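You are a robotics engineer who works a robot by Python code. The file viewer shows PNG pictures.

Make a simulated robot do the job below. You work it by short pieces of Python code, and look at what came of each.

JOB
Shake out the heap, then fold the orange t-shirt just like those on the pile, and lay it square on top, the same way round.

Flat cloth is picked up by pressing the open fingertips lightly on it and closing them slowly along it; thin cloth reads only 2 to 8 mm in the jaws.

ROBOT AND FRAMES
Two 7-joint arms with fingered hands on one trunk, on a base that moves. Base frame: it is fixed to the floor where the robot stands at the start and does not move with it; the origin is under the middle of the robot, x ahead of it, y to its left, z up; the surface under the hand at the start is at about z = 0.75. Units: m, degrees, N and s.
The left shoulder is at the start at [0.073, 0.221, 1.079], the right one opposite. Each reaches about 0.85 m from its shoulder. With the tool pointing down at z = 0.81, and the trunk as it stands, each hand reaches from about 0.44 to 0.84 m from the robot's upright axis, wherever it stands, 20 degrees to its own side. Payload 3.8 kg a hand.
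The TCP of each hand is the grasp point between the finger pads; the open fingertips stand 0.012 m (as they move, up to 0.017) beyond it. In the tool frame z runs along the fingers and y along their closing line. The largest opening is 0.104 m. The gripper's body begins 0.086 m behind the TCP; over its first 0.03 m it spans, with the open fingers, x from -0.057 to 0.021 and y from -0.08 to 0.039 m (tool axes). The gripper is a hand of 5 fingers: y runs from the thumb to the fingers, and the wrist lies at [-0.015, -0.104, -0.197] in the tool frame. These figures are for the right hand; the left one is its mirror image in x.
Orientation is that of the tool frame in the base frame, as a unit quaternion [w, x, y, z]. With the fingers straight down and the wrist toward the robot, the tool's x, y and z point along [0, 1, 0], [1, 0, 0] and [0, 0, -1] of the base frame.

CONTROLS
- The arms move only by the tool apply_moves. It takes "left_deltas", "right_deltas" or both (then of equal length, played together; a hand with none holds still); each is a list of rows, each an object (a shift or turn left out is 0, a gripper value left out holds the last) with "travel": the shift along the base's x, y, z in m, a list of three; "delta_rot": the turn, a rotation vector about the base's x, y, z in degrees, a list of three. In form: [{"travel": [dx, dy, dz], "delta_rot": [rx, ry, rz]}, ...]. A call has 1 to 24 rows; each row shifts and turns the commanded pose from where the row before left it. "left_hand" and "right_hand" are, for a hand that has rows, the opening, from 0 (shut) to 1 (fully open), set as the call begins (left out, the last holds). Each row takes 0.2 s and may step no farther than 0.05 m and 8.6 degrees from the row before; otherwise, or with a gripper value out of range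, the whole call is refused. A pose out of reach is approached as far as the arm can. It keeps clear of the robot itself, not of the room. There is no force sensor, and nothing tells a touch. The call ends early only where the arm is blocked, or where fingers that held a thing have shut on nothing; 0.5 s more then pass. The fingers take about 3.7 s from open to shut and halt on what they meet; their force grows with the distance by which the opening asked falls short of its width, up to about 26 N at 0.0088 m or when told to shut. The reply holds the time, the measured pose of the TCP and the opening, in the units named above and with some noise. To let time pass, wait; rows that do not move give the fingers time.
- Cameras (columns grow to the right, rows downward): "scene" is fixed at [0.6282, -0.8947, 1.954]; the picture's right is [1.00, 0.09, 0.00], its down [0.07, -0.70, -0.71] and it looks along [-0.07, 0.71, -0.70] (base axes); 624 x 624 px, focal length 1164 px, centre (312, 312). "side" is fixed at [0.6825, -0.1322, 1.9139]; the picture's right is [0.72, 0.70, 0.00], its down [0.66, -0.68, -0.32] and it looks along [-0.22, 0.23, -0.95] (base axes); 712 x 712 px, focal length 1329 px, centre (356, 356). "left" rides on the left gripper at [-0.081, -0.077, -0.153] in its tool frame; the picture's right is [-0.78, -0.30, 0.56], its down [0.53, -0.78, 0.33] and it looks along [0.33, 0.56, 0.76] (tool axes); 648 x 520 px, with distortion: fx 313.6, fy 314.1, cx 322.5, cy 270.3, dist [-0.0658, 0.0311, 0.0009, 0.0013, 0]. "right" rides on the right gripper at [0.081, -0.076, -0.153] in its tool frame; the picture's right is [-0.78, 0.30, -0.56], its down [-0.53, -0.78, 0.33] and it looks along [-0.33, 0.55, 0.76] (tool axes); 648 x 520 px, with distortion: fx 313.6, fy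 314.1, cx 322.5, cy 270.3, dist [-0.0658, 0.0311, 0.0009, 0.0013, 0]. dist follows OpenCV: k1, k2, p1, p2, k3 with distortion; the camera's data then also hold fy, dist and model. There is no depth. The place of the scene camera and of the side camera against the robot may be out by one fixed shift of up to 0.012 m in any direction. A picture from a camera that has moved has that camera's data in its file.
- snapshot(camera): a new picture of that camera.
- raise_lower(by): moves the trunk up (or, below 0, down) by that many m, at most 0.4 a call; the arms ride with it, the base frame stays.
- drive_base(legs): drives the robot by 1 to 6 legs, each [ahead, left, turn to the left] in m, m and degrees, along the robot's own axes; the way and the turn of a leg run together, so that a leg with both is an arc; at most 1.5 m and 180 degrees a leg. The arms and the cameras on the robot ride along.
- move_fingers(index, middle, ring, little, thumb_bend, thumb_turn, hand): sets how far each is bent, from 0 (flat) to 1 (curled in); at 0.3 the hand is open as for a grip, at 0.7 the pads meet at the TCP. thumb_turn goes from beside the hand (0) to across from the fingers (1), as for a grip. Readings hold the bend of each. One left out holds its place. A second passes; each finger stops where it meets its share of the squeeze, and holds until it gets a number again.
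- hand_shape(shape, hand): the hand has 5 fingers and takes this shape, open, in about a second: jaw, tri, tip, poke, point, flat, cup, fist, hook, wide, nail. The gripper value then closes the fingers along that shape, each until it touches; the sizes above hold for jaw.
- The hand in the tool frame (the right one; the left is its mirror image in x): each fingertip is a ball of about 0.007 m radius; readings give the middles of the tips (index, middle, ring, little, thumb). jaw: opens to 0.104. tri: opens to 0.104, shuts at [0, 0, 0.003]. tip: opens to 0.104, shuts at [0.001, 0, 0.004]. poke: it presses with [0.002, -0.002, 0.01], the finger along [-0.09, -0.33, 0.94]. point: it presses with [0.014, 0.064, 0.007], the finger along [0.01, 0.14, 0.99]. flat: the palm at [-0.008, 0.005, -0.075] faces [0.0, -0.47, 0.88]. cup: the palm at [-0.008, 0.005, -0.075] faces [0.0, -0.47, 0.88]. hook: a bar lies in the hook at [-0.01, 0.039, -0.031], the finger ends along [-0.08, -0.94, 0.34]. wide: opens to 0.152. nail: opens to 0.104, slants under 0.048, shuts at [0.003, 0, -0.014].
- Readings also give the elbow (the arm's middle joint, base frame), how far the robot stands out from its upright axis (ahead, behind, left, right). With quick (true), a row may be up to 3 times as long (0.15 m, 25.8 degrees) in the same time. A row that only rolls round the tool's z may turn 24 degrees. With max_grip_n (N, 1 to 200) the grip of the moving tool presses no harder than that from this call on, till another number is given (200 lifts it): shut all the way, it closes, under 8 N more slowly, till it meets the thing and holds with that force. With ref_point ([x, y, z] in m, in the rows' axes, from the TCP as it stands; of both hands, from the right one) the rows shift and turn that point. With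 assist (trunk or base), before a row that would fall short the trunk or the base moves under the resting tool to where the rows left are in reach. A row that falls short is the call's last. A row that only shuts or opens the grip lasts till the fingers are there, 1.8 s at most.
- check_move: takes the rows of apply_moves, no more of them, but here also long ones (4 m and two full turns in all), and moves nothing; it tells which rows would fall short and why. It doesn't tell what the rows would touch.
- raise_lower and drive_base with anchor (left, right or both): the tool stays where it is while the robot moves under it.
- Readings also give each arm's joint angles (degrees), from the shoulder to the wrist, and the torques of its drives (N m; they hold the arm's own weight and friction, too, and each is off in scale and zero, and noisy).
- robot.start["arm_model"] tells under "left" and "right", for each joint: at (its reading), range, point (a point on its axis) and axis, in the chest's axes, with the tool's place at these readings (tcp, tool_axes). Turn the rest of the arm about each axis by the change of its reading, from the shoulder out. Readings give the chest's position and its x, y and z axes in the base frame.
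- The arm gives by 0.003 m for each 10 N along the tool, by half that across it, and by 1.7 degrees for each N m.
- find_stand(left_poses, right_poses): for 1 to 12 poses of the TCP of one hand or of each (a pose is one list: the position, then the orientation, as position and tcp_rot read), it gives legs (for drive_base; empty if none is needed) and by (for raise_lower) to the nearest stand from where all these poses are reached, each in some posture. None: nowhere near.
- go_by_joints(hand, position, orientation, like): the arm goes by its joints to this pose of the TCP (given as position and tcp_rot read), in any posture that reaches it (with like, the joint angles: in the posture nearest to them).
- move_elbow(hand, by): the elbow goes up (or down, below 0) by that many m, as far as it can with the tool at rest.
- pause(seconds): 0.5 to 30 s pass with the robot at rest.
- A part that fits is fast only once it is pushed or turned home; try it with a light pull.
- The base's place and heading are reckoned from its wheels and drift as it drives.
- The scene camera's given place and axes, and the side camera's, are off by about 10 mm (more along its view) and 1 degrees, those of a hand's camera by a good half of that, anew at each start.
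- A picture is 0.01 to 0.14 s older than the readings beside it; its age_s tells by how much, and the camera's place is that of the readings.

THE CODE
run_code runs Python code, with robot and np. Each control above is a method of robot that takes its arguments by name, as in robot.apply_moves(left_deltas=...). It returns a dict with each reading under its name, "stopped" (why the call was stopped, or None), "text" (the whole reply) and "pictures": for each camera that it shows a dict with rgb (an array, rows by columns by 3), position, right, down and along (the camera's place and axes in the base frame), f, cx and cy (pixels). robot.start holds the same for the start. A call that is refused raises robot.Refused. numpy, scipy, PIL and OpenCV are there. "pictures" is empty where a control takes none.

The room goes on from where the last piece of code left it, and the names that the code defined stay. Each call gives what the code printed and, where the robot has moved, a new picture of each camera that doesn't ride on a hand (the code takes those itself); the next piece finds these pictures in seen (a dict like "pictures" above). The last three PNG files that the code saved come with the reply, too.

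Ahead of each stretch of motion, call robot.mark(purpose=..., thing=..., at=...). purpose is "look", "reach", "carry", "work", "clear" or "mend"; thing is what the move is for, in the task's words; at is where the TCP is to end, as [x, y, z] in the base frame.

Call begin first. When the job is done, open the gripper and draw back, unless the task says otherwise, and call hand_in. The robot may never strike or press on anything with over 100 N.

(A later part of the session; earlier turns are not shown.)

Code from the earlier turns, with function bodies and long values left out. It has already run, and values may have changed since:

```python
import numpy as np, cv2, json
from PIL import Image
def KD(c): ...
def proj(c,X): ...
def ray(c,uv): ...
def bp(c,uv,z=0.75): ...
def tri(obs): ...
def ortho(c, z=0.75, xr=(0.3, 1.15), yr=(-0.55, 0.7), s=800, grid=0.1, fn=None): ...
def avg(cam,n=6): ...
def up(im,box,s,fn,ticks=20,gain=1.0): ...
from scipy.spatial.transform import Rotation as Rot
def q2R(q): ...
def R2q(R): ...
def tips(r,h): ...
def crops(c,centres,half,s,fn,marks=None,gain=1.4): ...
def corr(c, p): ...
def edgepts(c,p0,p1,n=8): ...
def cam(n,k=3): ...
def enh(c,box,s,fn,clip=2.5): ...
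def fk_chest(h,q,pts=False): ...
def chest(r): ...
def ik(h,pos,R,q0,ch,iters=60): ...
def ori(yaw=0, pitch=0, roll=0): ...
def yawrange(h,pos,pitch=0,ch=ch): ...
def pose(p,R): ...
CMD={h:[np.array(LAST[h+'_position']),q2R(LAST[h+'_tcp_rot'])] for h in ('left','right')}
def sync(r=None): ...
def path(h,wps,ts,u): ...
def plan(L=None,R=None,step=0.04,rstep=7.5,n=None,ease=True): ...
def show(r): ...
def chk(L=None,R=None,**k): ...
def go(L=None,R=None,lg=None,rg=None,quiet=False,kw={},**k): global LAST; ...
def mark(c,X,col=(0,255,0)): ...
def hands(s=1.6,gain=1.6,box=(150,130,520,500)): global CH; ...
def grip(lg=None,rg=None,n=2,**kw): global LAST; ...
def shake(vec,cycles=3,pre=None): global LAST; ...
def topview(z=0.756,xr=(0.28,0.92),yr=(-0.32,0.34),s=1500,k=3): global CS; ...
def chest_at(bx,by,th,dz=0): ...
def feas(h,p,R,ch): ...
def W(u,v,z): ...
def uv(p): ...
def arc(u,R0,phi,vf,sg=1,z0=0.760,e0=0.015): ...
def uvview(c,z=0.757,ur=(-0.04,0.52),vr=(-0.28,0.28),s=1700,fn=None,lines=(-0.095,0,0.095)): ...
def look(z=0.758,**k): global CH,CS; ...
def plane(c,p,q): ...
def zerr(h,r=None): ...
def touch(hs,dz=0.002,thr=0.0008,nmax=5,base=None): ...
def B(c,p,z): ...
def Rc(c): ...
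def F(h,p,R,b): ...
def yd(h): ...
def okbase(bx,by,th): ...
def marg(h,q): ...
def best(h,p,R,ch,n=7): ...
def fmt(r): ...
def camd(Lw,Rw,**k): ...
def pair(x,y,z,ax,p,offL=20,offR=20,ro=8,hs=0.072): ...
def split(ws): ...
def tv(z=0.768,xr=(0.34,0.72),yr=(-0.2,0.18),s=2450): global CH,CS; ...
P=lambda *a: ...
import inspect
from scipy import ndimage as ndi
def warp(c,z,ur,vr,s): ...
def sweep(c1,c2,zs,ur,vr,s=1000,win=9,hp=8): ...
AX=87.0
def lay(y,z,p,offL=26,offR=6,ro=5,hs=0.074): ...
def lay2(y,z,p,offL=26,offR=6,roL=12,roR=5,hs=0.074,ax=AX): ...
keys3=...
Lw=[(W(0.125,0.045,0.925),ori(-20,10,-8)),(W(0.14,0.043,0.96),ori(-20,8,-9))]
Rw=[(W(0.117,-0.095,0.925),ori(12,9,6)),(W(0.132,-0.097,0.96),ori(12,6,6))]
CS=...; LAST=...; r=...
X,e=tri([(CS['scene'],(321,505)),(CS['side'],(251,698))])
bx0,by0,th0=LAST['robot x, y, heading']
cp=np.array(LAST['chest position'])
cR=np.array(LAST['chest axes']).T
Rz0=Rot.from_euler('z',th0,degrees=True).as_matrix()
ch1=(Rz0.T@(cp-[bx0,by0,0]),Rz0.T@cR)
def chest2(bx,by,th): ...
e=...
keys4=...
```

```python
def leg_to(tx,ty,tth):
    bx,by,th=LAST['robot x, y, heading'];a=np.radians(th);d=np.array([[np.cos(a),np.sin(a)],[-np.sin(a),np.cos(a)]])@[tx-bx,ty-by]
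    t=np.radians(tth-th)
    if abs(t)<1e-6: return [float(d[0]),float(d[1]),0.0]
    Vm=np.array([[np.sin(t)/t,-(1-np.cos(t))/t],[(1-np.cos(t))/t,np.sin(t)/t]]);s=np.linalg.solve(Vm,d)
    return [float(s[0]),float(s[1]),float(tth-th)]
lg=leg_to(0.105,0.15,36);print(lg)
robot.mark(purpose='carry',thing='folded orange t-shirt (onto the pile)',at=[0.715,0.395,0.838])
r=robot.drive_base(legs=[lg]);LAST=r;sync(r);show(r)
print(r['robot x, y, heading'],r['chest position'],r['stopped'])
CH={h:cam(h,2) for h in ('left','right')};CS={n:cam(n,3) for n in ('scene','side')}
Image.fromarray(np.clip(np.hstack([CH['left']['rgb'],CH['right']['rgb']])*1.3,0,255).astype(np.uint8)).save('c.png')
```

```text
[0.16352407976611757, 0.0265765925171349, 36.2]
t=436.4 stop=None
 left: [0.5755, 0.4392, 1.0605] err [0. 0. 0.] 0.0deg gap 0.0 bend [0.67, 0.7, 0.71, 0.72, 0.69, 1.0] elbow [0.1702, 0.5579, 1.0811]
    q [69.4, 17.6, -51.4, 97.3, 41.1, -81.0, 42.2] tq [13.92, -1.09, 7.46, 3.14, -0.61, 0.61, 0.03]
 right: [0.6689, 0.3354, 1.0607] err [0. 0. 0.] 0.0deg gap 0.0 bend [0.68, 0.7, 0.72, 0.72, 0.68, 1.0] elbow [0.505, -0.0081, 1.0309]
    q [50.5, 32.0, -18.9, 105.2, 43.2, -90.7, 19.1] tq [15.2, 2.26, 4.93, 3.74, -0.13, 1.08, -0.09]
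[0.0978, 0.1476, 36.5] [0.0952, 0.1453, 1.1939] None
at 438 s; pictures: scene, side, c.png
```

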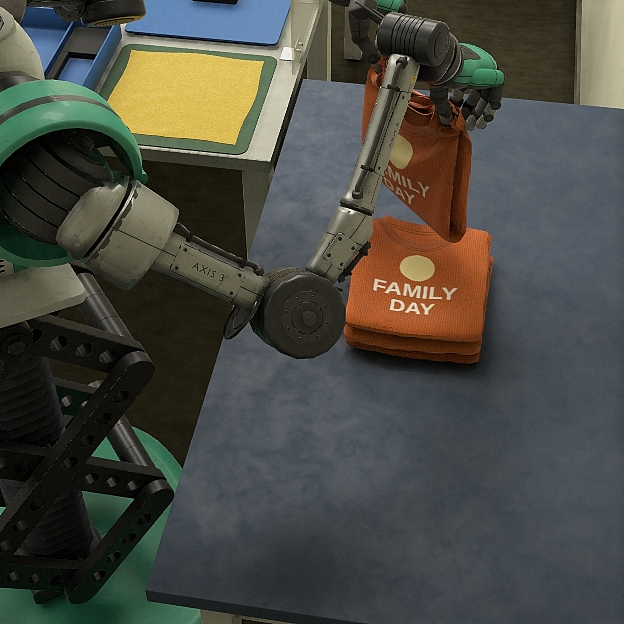

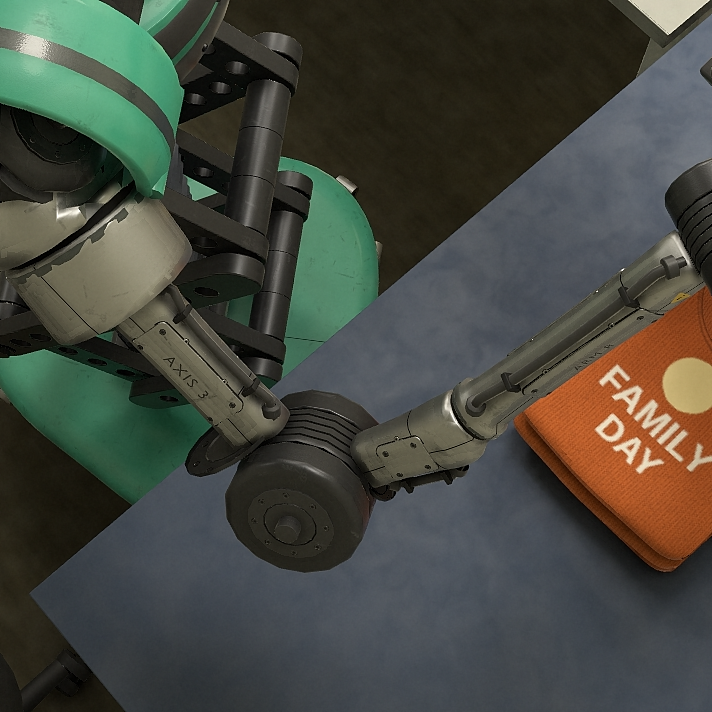

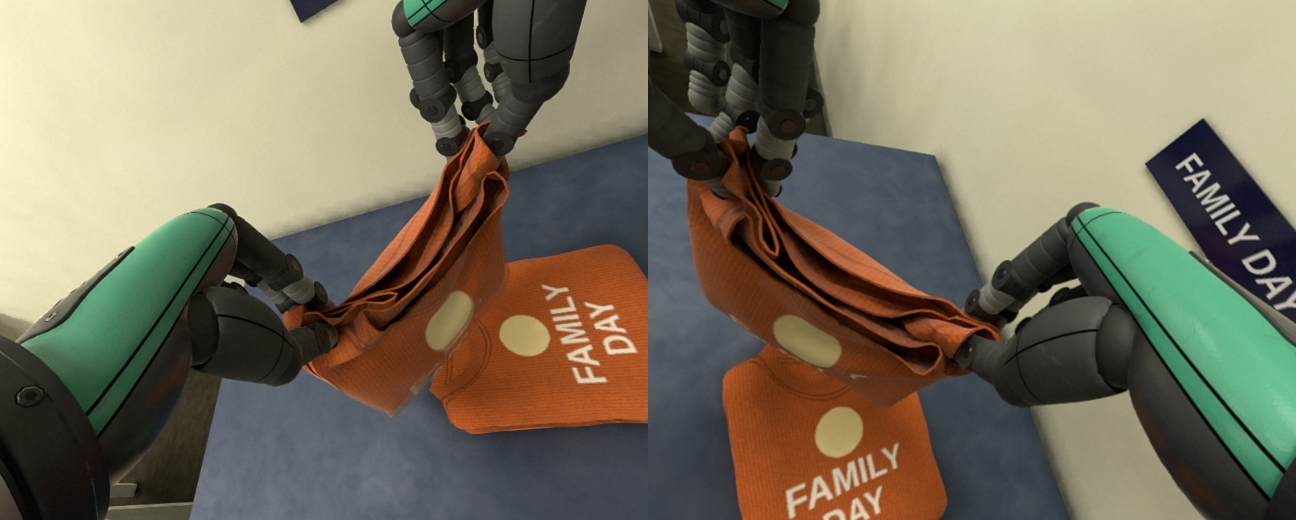

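```python
def circ(c,box):
    x0,y0,x1,y1=box;im=c['rgb'][y0:y1,x0:x1].astype(float)
    m=(im[...,1]/im[...,0]>0.8)&(im[...,2]/im[...,0]<0.78)&(im[...,0]>100)
    lab,n=ndi.label(ndi.binary_opening(m,iterations=2));k=np.argmax(ndi.sum(m,lab,range(1,n+1)))+1
    yy,xx=np.nonzero(lab==k);return np.c_[xx+x0,yy+y0]
for nm,c,box in [('scene',CS['scene'],(390,248,445,286)),('side',CS['side'],(655,350,712,420)),('left',CH['left'],(492,308,556,364)),('right',CH['right'],(158,398,224,466))]:
    px=circ(c,box)
    for z in (0.805,0.812):
        X=B(c,px.astype(float),z);print(nm,z,len(px),((X.max(0)+X.min(0))/2).round(4),(X.max(0)-X.min(0)).round(3))
K=[dict(y=0.25,z=1.06,p=5,roL=15,roR=3,offL=29,offR=6,hs=0.07,ax=70),
   dict(y=0.16,z=1.05,p=0,roL=20,roR=0,offL=32,offR=5,hs=0.07),
   dict(y=0.25,z=0.985,p=-6,roL=19,roR=1,offL=30,offR=6,hs=0.07),
   dict(y=0.32,z=0.925,p=-13,roL=18,roR=3,offL=28,offR=7,hs=0.07),
   dict(y=0.395,z=0.838,p=-18,roL=17,roR=5,offL=28,offR=8,hs=0.07)]
Lw,Rw=split([lay2(**k) for k in K])
print(camd(Lw,Rw).round(3))
r=chk(Lw,Rw)
```

```text
scene 0.805 678 0.5489 0.512
scene 0.812 678 0.5488 0.526
side 0.805 2249 0.548 0.514
side 0.812 2249 0.5502 0.524
left 0.805 1481 0.5458 0.518
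left 0.812 1481 0.5499 0.524
right 0.805 1757 0.5482 0.514
right 0.812 1757 0.5519 0.52
[0.079 0.081 0.083 0.086 0.088 0.089 0.087 0.086 0.088 0.087 0.082 0.078
 0.073 0.069 0.065 0.063 0.061 0.06  0.058]
18 rows: right hand would fall short: row 18 (row 18: the arm is stretched; short by 0.005 m and 0.0 degrees; the last pose is in reach with the trunk moved by -0.15 m; with assist the robot looks for a place from which the rows are in reach)
left fingertips at the last pose, as now bent (base frame): [[0.585, 0.4, 0.833], [0.571, 0.408, 0.828], [0.553, 0.41, 0.829], [0.54, 0.424, 0.836], [0.573, 0.392, 0.837]]
right fingertips at the last pose, as now bent (base frame): [[0.71, 0.395, 0.832], [0.725, 0.397, 0.831], [0.743, 0.394, 0.834], [0.76, 0.4, 0.845], [0.715, 0.381, 0.838]]
at 438 s; pictures: scene, side
```

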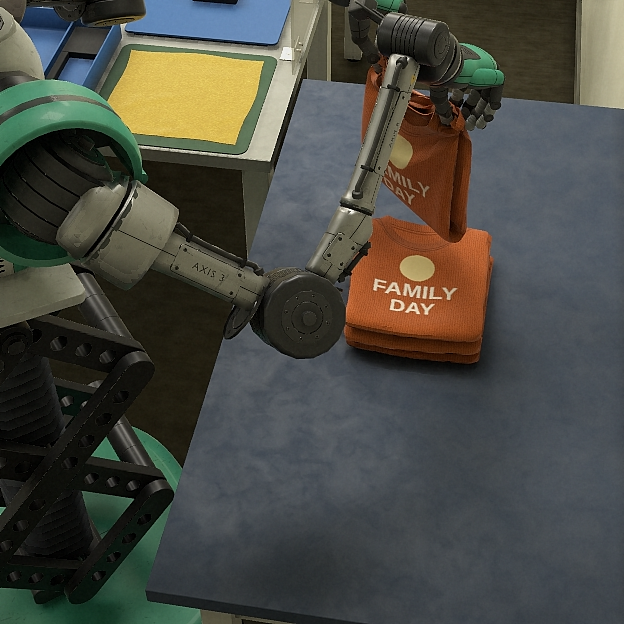

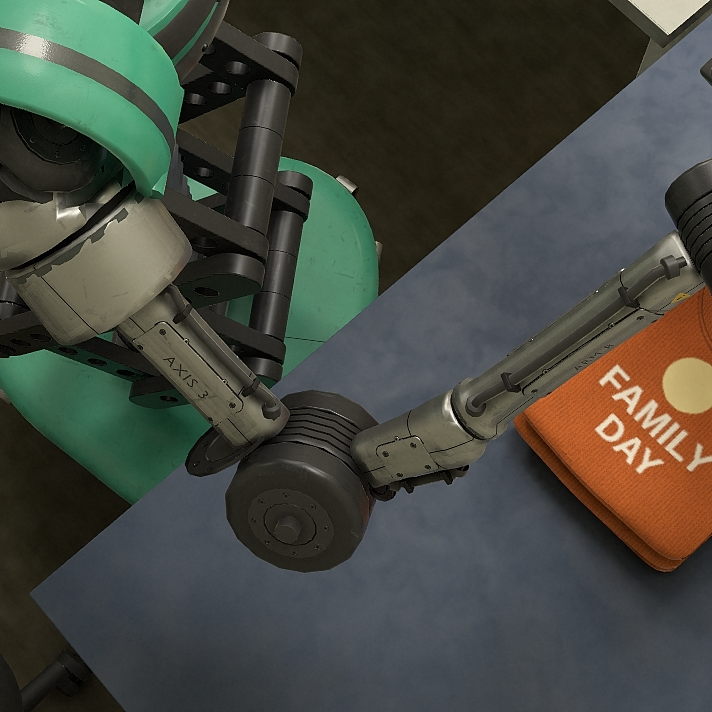

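```python
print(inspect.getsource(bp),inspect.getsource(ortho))
for nm,c,box in [('scene',CS['scene'],(390,248,445,286)),('side',CS['side'],(655,350,712,420)),('left',CH['left'],(492,308,556,364)),('right',CH['right'],(158,398,224,466))]:
    px=circ(c,box)
    for z in (0.805,0.812):
        X=np.array(bp(c,px.astype(float),z));print(nm,z,len(px),((X.max(0)+X.min(0))/2).round(4),(X.max(0)-X.min(0)).round(3))
```

```text
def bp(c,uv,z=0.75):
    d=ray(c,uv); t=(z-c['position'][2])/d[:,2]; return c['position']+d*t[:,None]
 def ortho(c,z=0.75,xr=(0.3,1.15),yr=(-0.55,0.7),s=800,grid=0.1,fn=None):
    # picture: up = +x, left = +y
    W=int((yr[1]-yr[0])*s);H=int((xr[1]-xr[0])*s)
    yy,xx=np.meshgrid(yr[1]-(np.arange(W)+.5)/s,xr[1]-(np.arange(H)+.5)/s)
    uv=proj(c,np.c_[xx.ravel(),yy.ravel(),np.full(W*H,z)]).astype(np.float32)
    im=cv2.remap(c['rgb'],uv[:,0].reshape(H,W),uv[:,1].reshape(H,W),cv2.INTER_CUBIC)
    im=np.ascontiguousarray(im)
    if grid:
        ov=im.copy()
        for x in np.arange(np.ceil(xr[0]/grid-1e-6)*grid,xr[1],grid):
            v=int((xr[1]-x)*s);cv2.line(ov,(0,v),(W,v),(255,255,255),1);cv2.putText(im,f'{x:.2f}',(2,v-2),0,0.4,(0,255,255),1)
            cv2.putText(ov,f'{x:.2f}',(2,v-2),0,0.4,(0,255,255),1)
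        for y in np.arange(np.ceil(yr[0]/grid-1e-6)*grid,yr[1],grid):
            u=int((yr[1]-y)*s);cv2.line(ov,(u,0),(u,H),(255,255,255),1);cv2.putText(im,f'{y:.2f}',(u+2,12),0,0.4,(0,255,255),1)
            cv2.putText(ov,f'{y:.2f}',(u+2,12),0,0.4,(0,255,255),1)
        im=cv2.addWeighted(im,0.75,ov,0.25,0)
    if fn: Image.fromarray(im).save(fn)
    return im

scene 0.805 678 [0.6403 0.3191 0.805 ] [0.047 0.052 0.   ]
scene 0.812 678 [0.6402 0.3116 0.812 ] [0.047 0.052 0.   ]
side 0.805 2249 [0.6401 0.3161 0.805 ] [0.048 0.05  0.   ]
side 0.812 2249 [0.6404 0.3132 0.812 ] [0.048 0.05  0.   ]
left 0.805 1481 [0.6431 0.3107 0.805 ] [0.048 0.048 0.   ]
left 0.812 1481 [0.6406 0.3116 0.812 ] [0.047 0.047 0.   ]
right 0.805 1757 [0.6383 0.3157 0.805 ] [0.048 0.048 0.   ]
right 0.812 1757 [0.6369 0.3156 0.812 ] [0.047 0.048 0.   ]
at 438 s; pictures: none, as the robot has not moved
```

```python
def lay3(y,z,p,offL,offR,roL,roR,hs=0.0705,ax=AX,dx=0.004):
    l,r_=lay2(y,z,p,offL,offR,roL,roR,hs,ax);s=np.array([dx,0,0]);return (l[0]+s,l[1]),(r_[0]+s,r_[1])
Lw,Rw=split([lay3(0.26,1.06,4,29,6,14,3,ax=68,dx=-0.003),lay3(0.165,1.045,0,31,5,18,1)])
print(camd(Lw,Rw,step=0.022,rstep=4.5).round(3))
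r=chk(Lw,Rw)
if 'every row is in reach' in r['text']:
    go(Lw,Rw,step=0.022,rstep=4.5)
    CH={h:cam(h,2) for h in ('left','right')};CS={n:cam(n,3) for n in ('scene','side')}
    up(CS['scene']['rgb'],(300,130,560,400),3.6,'a.png',gain=1.2)
    Image.fromarray(np.clip(np.hstack([CH['left']['rgb'],CH['right']['rgb']])*1.3,0,255).astype(np.uint8)).save('c.png')
```

```text
[0.079 0.079 0.08  0.081 0.083 0.084 0.085 0.085 0.085 0.085 0.085 0.085
 0.085 0.085]
7 rows: every row is in reach
left fingertips at the last pose, as now bent (base frame): [[0.583, 0.171, 1.041], [0.569, 0.181, 1.037], [0.552, 0.184, 1.035], [0.538, 0.196, 1.043], [0.569, 0.162, 1.041]]
right fingertips at the last pose, as now bent (base frame): [[0.708, 0.167, 1.04], [0.723, 0.168, 1.04], [0.741, 0.163, 1.043], [0.757, 0.165, 1.056], [0.712, 0.151, 1.042]]
t=441.0 stop=None
 left: [0.5732, 0.1697, 1.0445] err [ 0.4  1.  -0.5] 0.2deg gap 0.0 bend [0.68, 0.69, 0.71, 0.72, 0.69, 1.0] elbow [0.284, 0.405, 1.182]
    q [92.8, -19.4, -82.1, 81.6, 45.0, -101.3, 118.8] tq [10.0, -0.22, 8.36, 1.22, -0.84, -0.02, -0.03]
 right: [0.714, 0.1621, 1.0442] err [ 0.3  0.8 -0.8] 0.3deg gap 0.0 bend [0.68, 0.71, 0.72, 0.72, 0.68, 1.0] elbow [0.5069, -0.094, 1.0609]
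    q [46.2, 48.2, -3.9, 88.6, 79.7, -101.9, -40.2] tq [14.52, 5.84, 5.09, 3.6, 0.46, 0.64, -0.08]
at 443 s; pictures: scene, side, a.png, c.png
```

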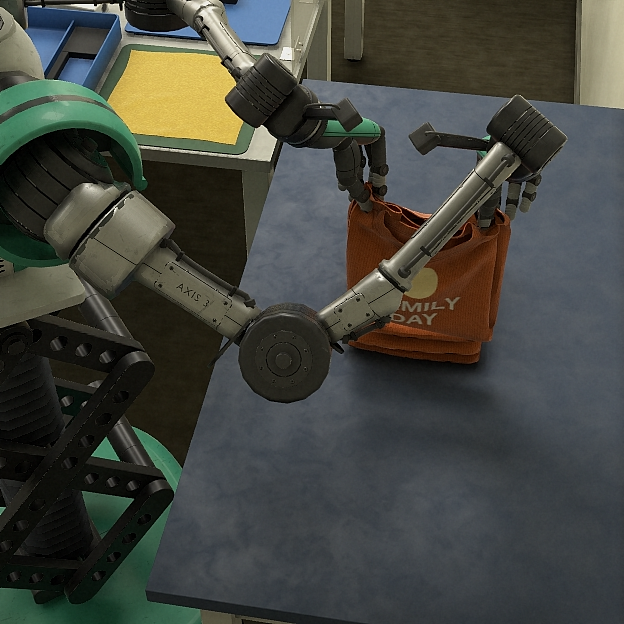

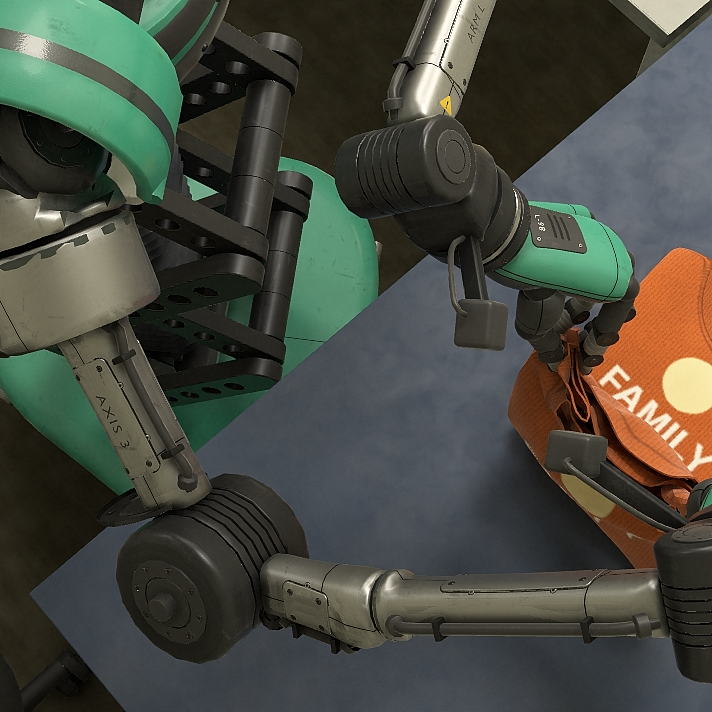

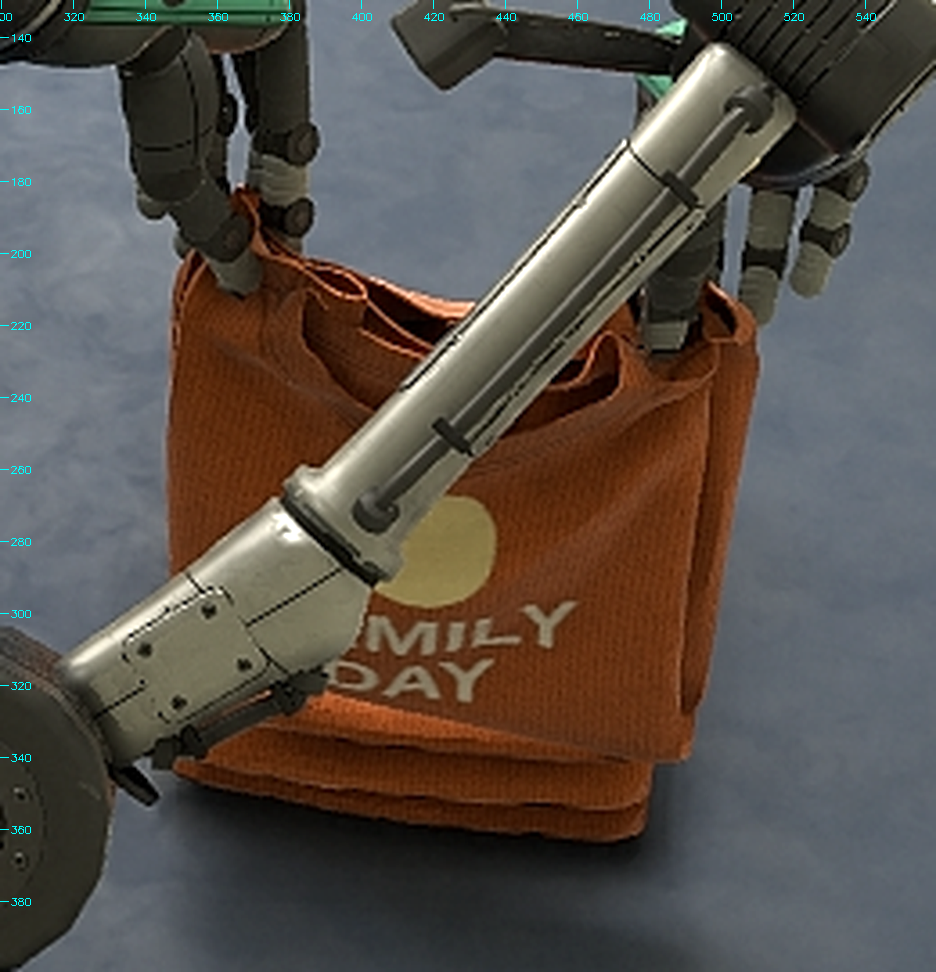

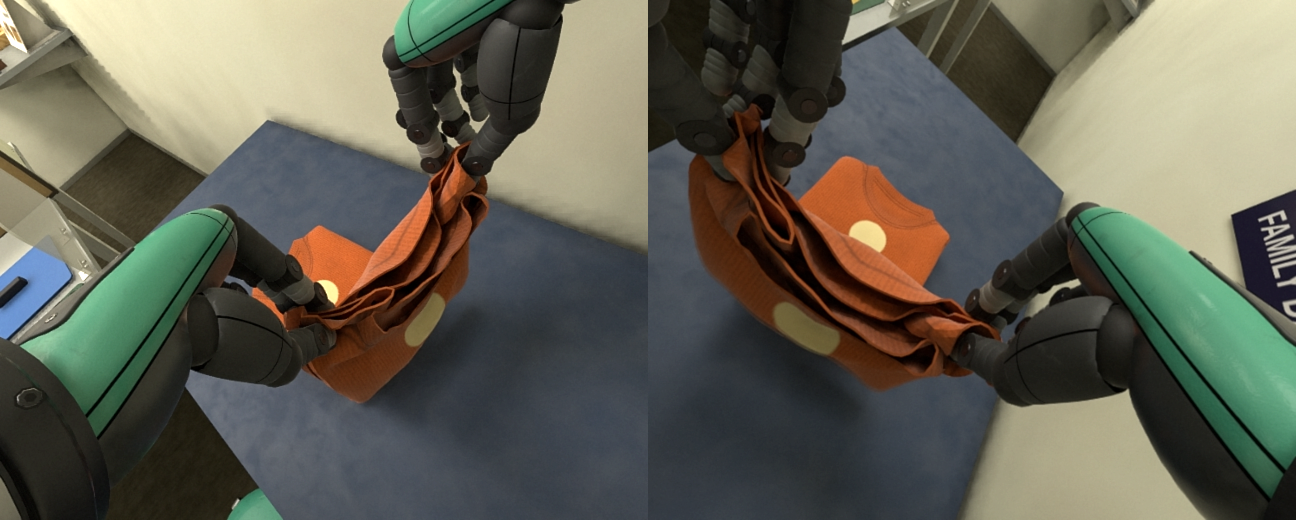

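```python
for z in (0.825,0.835,0.845):
    print(z,[B(CS['scene'],p,z).round(3)[:2] for p in [(392,322),(435,333),(478,341),(490,340)]], B(CS['side'],(509,415),z).round(3)[:2], B(CH['left'],(360,403),z).round(3)[:2],B(CH['right'],(232,390),z).round(3)[:2])
print(tri([(CH['left'],(360,403)),(CS['side'],(509,415))]))
print(tri([(CH['right'],(232,390)),(CS['scene'],(480,341))]))
for p,z in [((345,322),0.80),((482,338),0.80),((412,331),0.802),((345,345),0.76),((478,362),0.76)]: print(B(CS['scene'],p,z).round(3))
up(CS['side']['rgb'],(480,300,712,600),3.2,'b.png',gain=1.2)
```

```text
0.825 [array([0.612, 0.188]), array([0.67 , 0.174]), array([0.726, 0.165]), array([0.742, 0.168])] [0.548 0.181] [0.548 0.172] [0.742 0.15 ]
0.835 [array([0.612, 0.178]), array([0.669, 0.164]), array([0.725, 0.155]), array([0.741, 0.159])] [0.549 0.178] [0.548 0.17 ] [0.739 0.148]
0.845 [array([0.612, 0.169]), array([0.669, 0.154]), array([0.725, 0.146]), array([0.74 , 0.149])] [0.55  0.175] [0.548 0.168] [0.736 0.146]
(array([0.55070849, 0.16621779, 0.86613246]), [0.0035, 0.0035])
(array([0.73088489, 0.14419357, 0.84927414]), [0.0043, 0.0043])
[0.548 0.206 0.8  ]
[0.734 0.194 0.8  ]
[0.639 0.196 0.802]
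[0.549 0.2   0.76 ]
[0.733 0.187 0.76 ]
at 443 s; pictures: b.png
```

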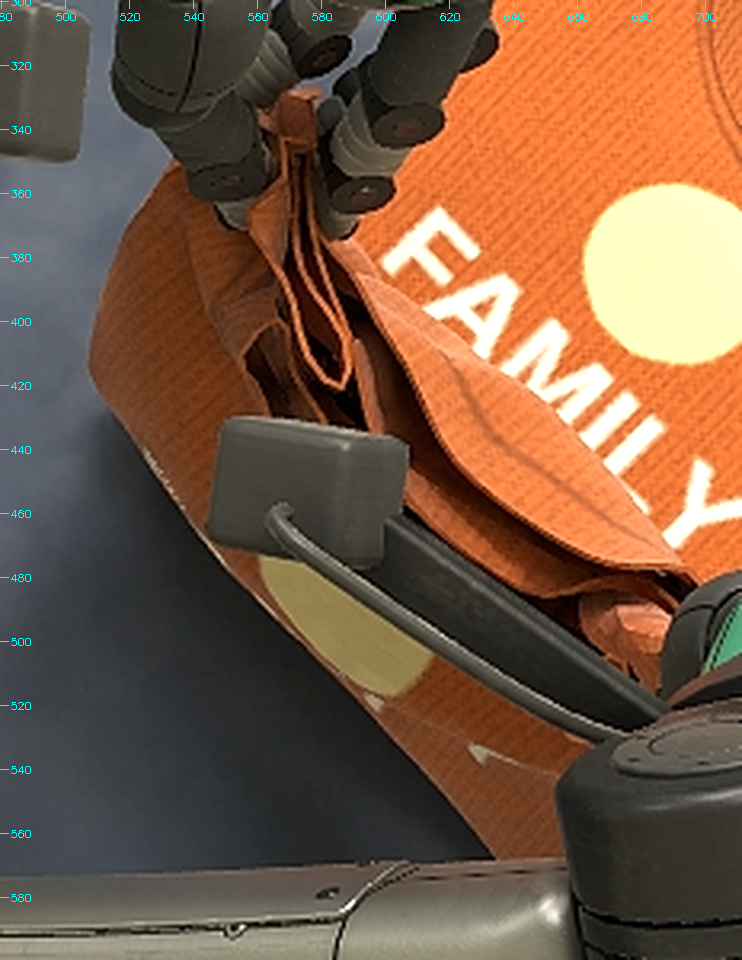

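```python
Lw,Rw=split([lay3(0.173,1.022,0,36,0,18,1,ax=92,dx=0.001),lay3(0.213,1.003,-2,34,2,18,1,ax=91,dx=0.002),lay3(0.265,0.968,-7,30,5,18,2,ax=89,dx=0.002)])
print(camd(Lw,Rw,n=10).round(3))
r=chk(Lw,Rw,n=10)
if 'every row is in reach' in r['text']:
    go(Lw,Rw,n=10)
    CH={h:cam(h,2) for h in ('left','right')};CS={n:cam(n,3) for n in ('scene','side')}
    up(CS['scene']['rgb'],(300,130,560,400),3.6,'a.png',gain=1.2);up(CS['side']['rgb'],(480,300,712,600),3.2,'b.png',gain=1.2)
    Image.fromarray(np.clip(np.hstack([CH['left']['rgb'],CH['right']['rgb']])*1.3,0,255).astype(np.uint8)).save('c.png')
```

```text
[0.085 0.085 0.085 0.085 0.084 0.082 0.08  0.079 0.077 0.075 0.074]
10 rows: every row is in reach
left fingertips at the last pose, as now bent (base frame): [[0.583, 0.268, 0.964], [0.57, 0.278, 0.959], [0.551, 0.28, 0.958], [0.537, 0.291, 0.965], [0.57, 0.26, 0.966]]
right fingertips at the last pose, as now bent (base frame): [[0.708, 0.269, 0.962], [0.723, 0.269, 0.963], [0.742, 0.266, 0.966], [0.758, 0.27, 0.978], [0.713, 0.253, 0.966]]
t=445.1 stop=None
 left: [0.5744, 0.267, 0.967] err [ 0.6  0.8 -1. ] 0.3deg gap 0.0 bend [0.68, 0.69, 0.71, 0.72, 0.69, 1.0] elbow [0.254, 0.4861, 1.163]
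    q [90.2, -2.4, -90.0, 88.8, 50.1, -88.9, 121.1] tq [12.21, -1.03, 8.62, 0.73, -0.74, -0.06, -0.04]
 right: [0.7155, 0.2647, 0.9671] err [ 0.8  0.9 -0.9] 0.2deg gap 0.0 bend [0.68, 0.71, 0.72, 0.72, 0.68, 1.0] elbow [0.516, -0.0178, 1.0498]
    q [54.3, 35.3, -20.4, 77.3, 66.7, -95.7, -40.9] tq [16.39, 3.85, 5.3, 4.91, 0.48, 0.68, -0.11]
at 446 s; pictures: scene, side, a.png, b.png, c.png
```

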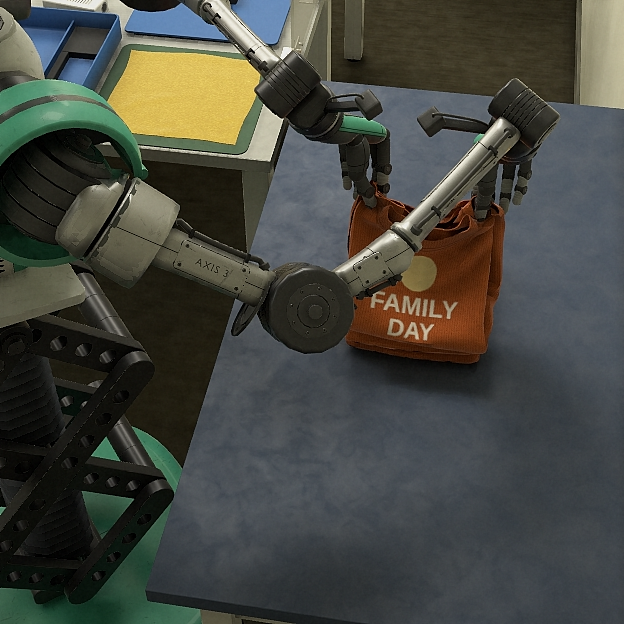

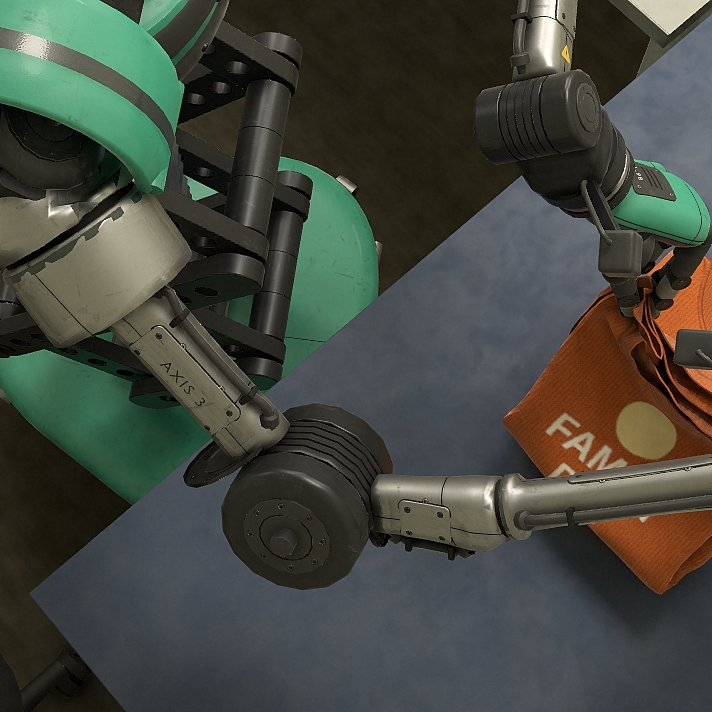

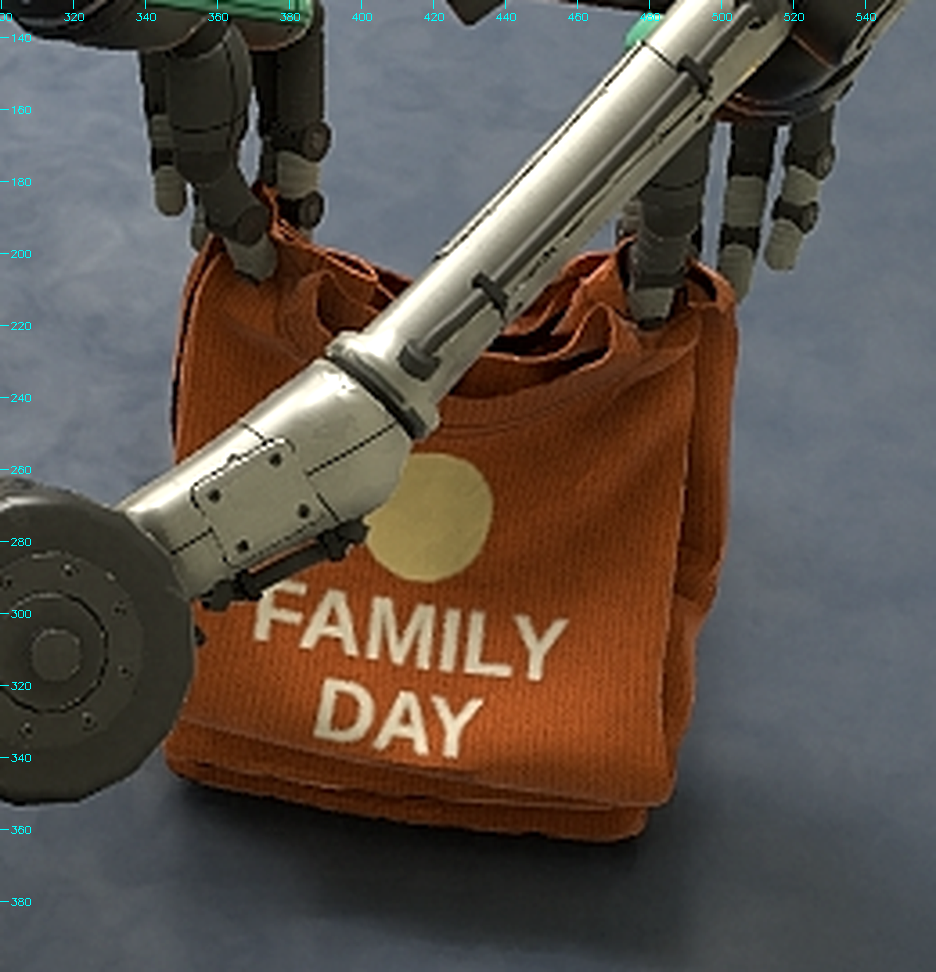

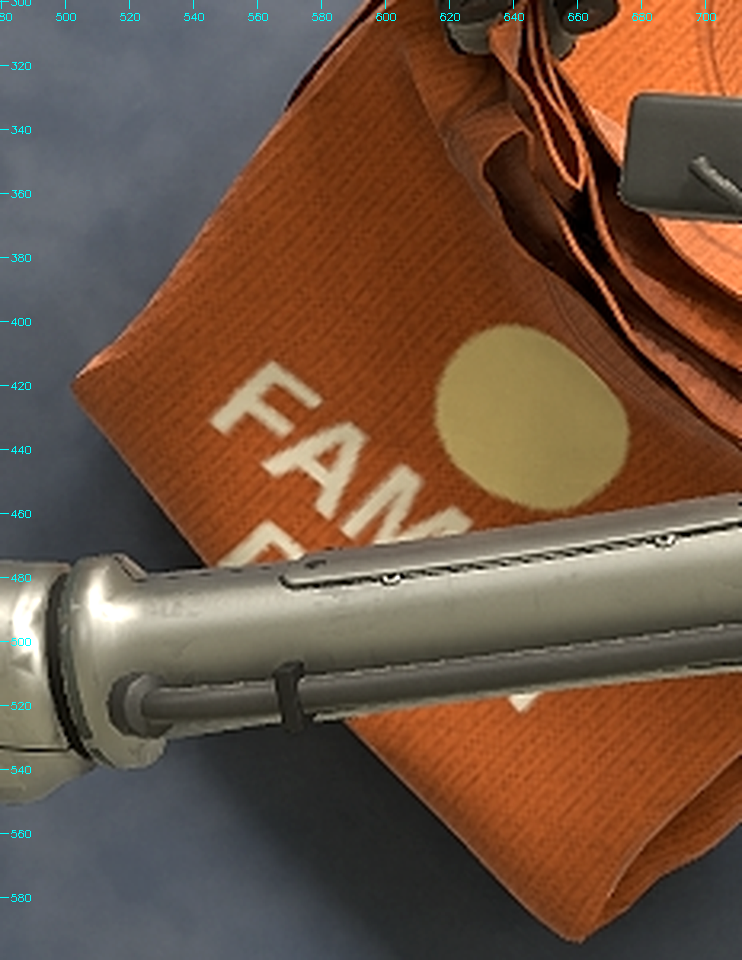

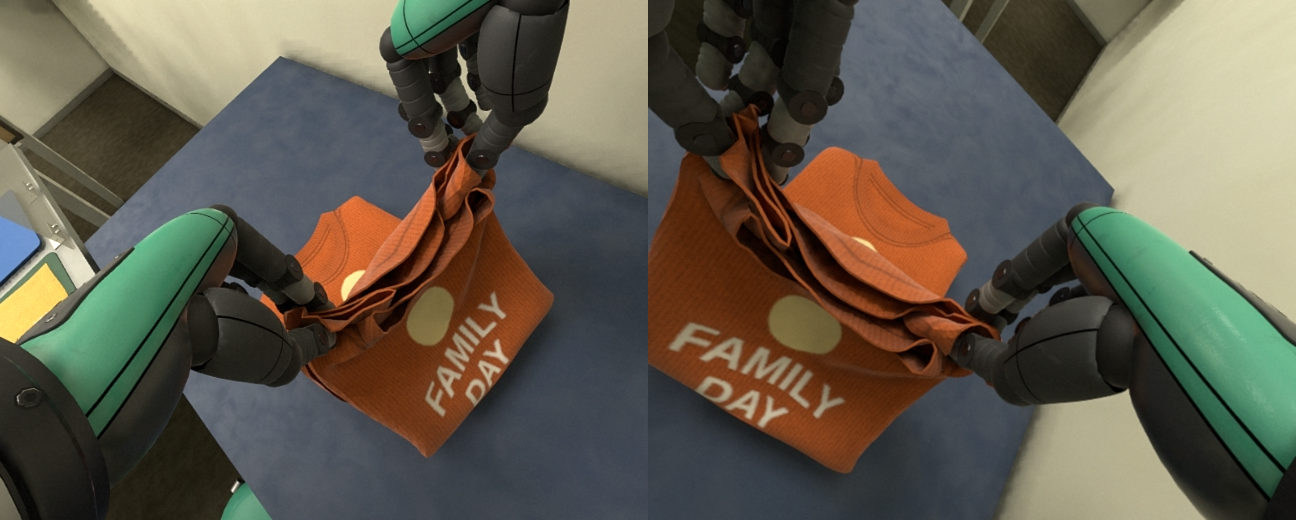

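```python
for z in (0.81,0.82): print([B(CS['side'],p,z).round(3)[:2] for p in [(503,419),(660,594)]],[B(CS['scene'],p,z).round(3)[:2] for p in [(352,328),(484,352)]])
Lw,Rw=split([lay3(0.325,0.935,-12,29,6,18,3,ax=89,dx=0.002)])
go(Lw,Rw,n=4,quiet=True)
r=robot.raise_lower(by=-0.035);LAST=r;sync(r);show(r)
Lw,Rw=split([lay3(0.36,0.872,-16,28,7,18,4,ax=88.5,dx=0.002),lay3(0.382,0.85,-18,28,8,18,5,ax=88,dx=0.002)])
print(camd(Lw,Rw,n=5).round(3))
r=chk(Lw,Rw,n=5)
if 'every row is in reach' in r['text']:
    go(Lw,Rw,n=5)
CH={h:cam(h,2) for h in ('left','right')};CS={n:cam(n,3) for n in ('scene','side')}
up(CS['scene']['rgb'],(300,130,560,400),3.6,'a.png',gain=1.2);up(CS['side']['rgb'],(480,220,712,600),2.8,'b.png',gain=1.2)
Image.fromarray(np.clip(np.hstack([CH['left']['rgb'],CH['right']['rgb']])*1.3,0,255).astype(np.uint8)).save('c.png')
```

```text
[array([0.545, 0.179]), array([0.736, 0.158])] [array([0.559, 0.186]), array([0.736, 0.16 ])]
[array([0.546, 0.176]), array([0.736, 0.155])] [array([0.559, 0.176]), array([0.735, 0.15 ])]
t=448.3 stop=None
 left: [0.5754, 0.3269, 0.9] err [0. 0. 0.] 0.0deg gap 0.0 bend [0.68, 0.69, 0.71, 0.72, 0.69, 1.0] elbow [0.215, 0.4681, 0.9831]
    q [59.1, -1.5, -59.7, 90.6, 19.9, -100.0, 94.5] tq [11.43, -3.86, 5.77, 4.59, -0.64, 0.33, 0.03]
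 right: [0.7166, 0.3237, 0.9009] err [0. 0. 0.] 0.0deg gap 0.0 bend [0.68, 0.71, 0.72, 0.72, 0.68, 1.0] elbow [0.52, 0.0499, 1.0128]
    q [61.1, 23.9, -22.9, 66.6, 55.2, -96.4, -41.9] tq [17.95, 0.85, 4.07, 4.78, 0.36, 0.55, -0.12]
[0.067 0.066 0.064 0.063 0.062 0.062]
5 rows: every row is in reach
left fingertips at the last pose, as now bent (base frame): [[0.586, 0.385, 0.845], [0.572, 0.394, 0.84], [0.553, 0.395, 0.84], [0.541, 0.408, 0.847], [0.574, 0.377, 0.85]]
right fingertips at the last pose, as now bent (base frame): [[0.712, 0.383, 0.843], [0.727, 0.384, 0.844], [0.745, 0.383, 0.845], [0.762, 0.389, 0.856], [0.716, 0.369, 0.849]]
t=450.7 stop=None
 left: [0.578, 0.384, 0.8489] err [ 0.7 -0.5 -1.1] 0.2deg gap 0.0 bend [0.68, 0.69, 0.71, 0.72, 0.69, 1.0] elbow [0.1899, 0.488, 0.968]
    q [55.4, 4.3, -55.1, 85.5, 24.5, -91.3, 88.0] tq [12.47, -3.64, 5.62, 5.1, -0.54, 0.14, 0.03]
 right: [0.7186, 0.3804, 0.8484] err [ 0.4  0.9 -1.6] 0.2deg gap 0.0 bend [0.68, 0.71, 0.72, 0.72, 0.68, 1.0] elbow [0.5109, 0.122, 1.049]
    q [71.5, 11.7, -30.1, 39.5, 49.3, -88.3, -47.5] tq [19.95, 0.34, 2.81, 5.51, 0.45, 0.35, 0.01]
at 451 s; pictures: scene, side, a.png, b.png, c.png
```

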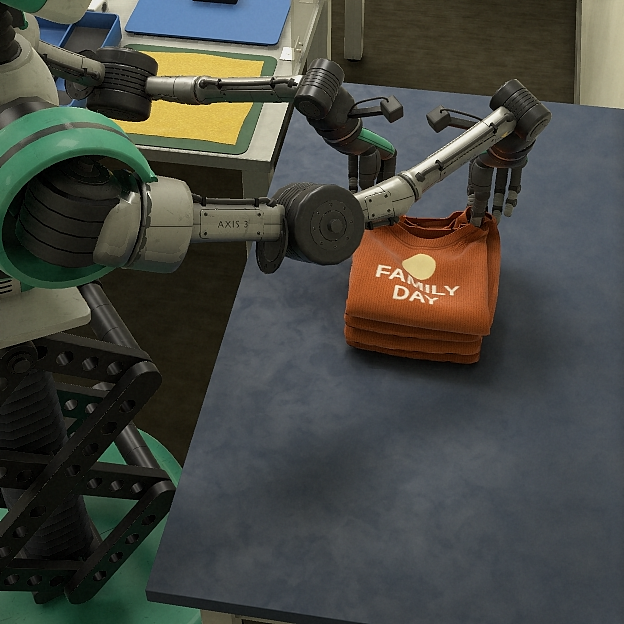

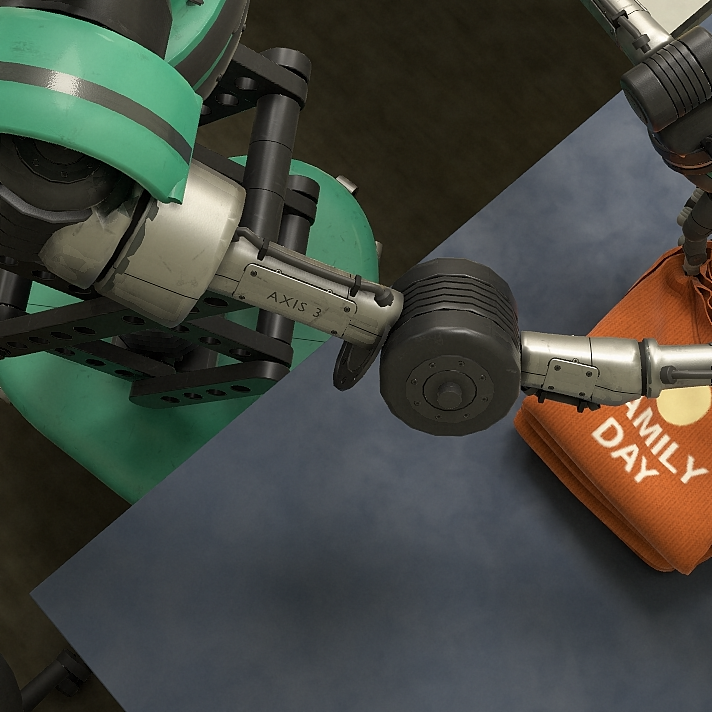

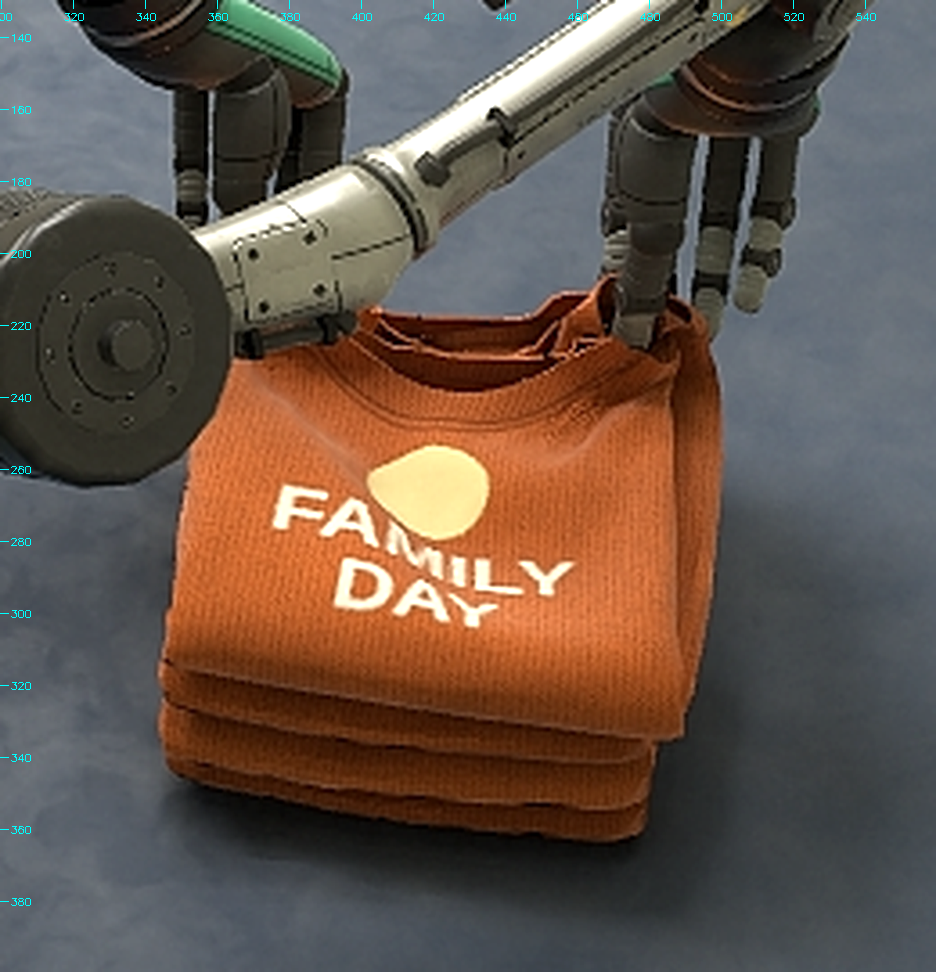

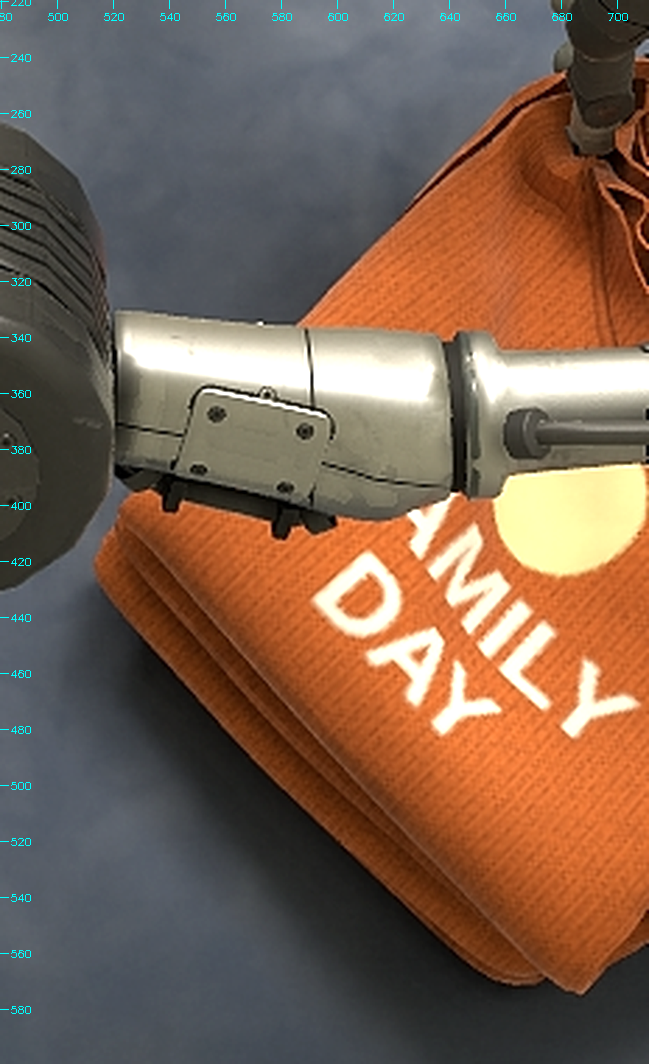

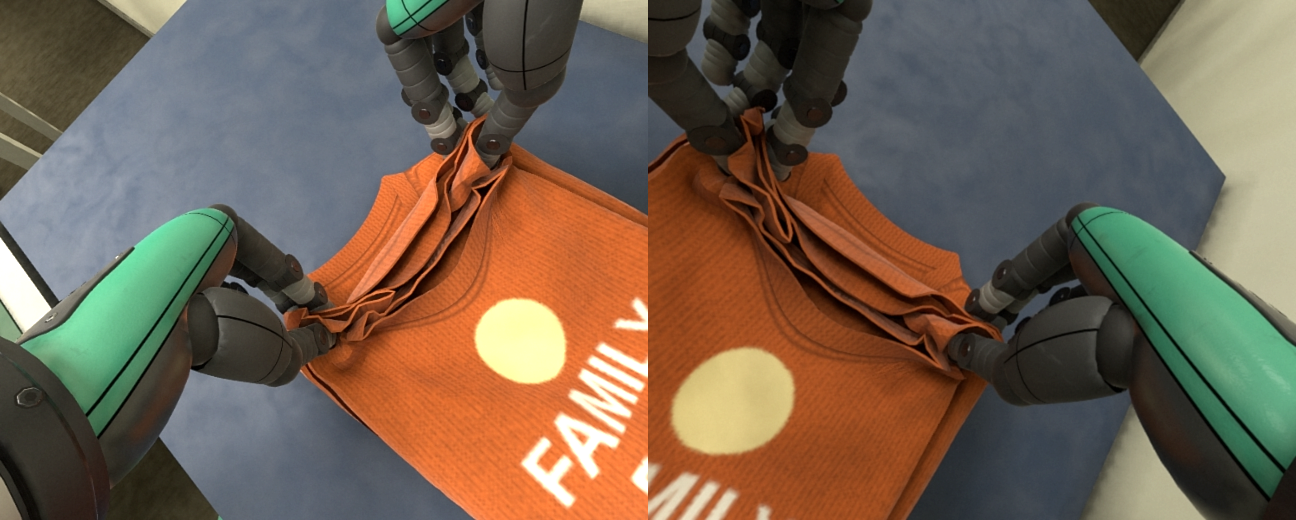

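```python
PILE=np.array([[0.55,0.196],[0.73,0.184],[0.735,0.20],[0.741,0.403],[0.699,0.421],[0.592,0.426],[0.55,0.412],[0.547,0.21]])
def pv(c,z,fn,xr=(0.5,0.8),yr=(0.13,0.47),s=2800):
    im=ortho(c,z,xr,yr,s=s,grid=0.02)
    pts=np.array([[(yr[1]-y)*s,(xr[1]-x)*s] for x,y in PILE]).astype(np.int32);cv2.polylines(im,[pts],True,(0,255,0),1)
    Image.fromarray(im).save(fn)
pv(CS['side'],0.825,'a.png');pv(CS['scene'],0.825,'b.png');pv(CH['right'],0.825,'c.png')
for z in (0.815,0.825): print([B(CS['side'],p,z).round(3)[:2] for p in [(521,405),(687,574)]],[B(CS['scene'],p,z).round(3)[:2] for p in [(346,313),(489,334)]])
```

```text
[array([0.548, 0.198]), array([0.741, 0.184])] [array([0.548, 0.209]), array([0.742, 0.189])]
[array([0.549, 0.195]), array([0.741, 0.181])] [array([0.549, 0.199]), array([0.741, 0.179])]
at 451 s; pictures: a.png, b.png, c.png
```

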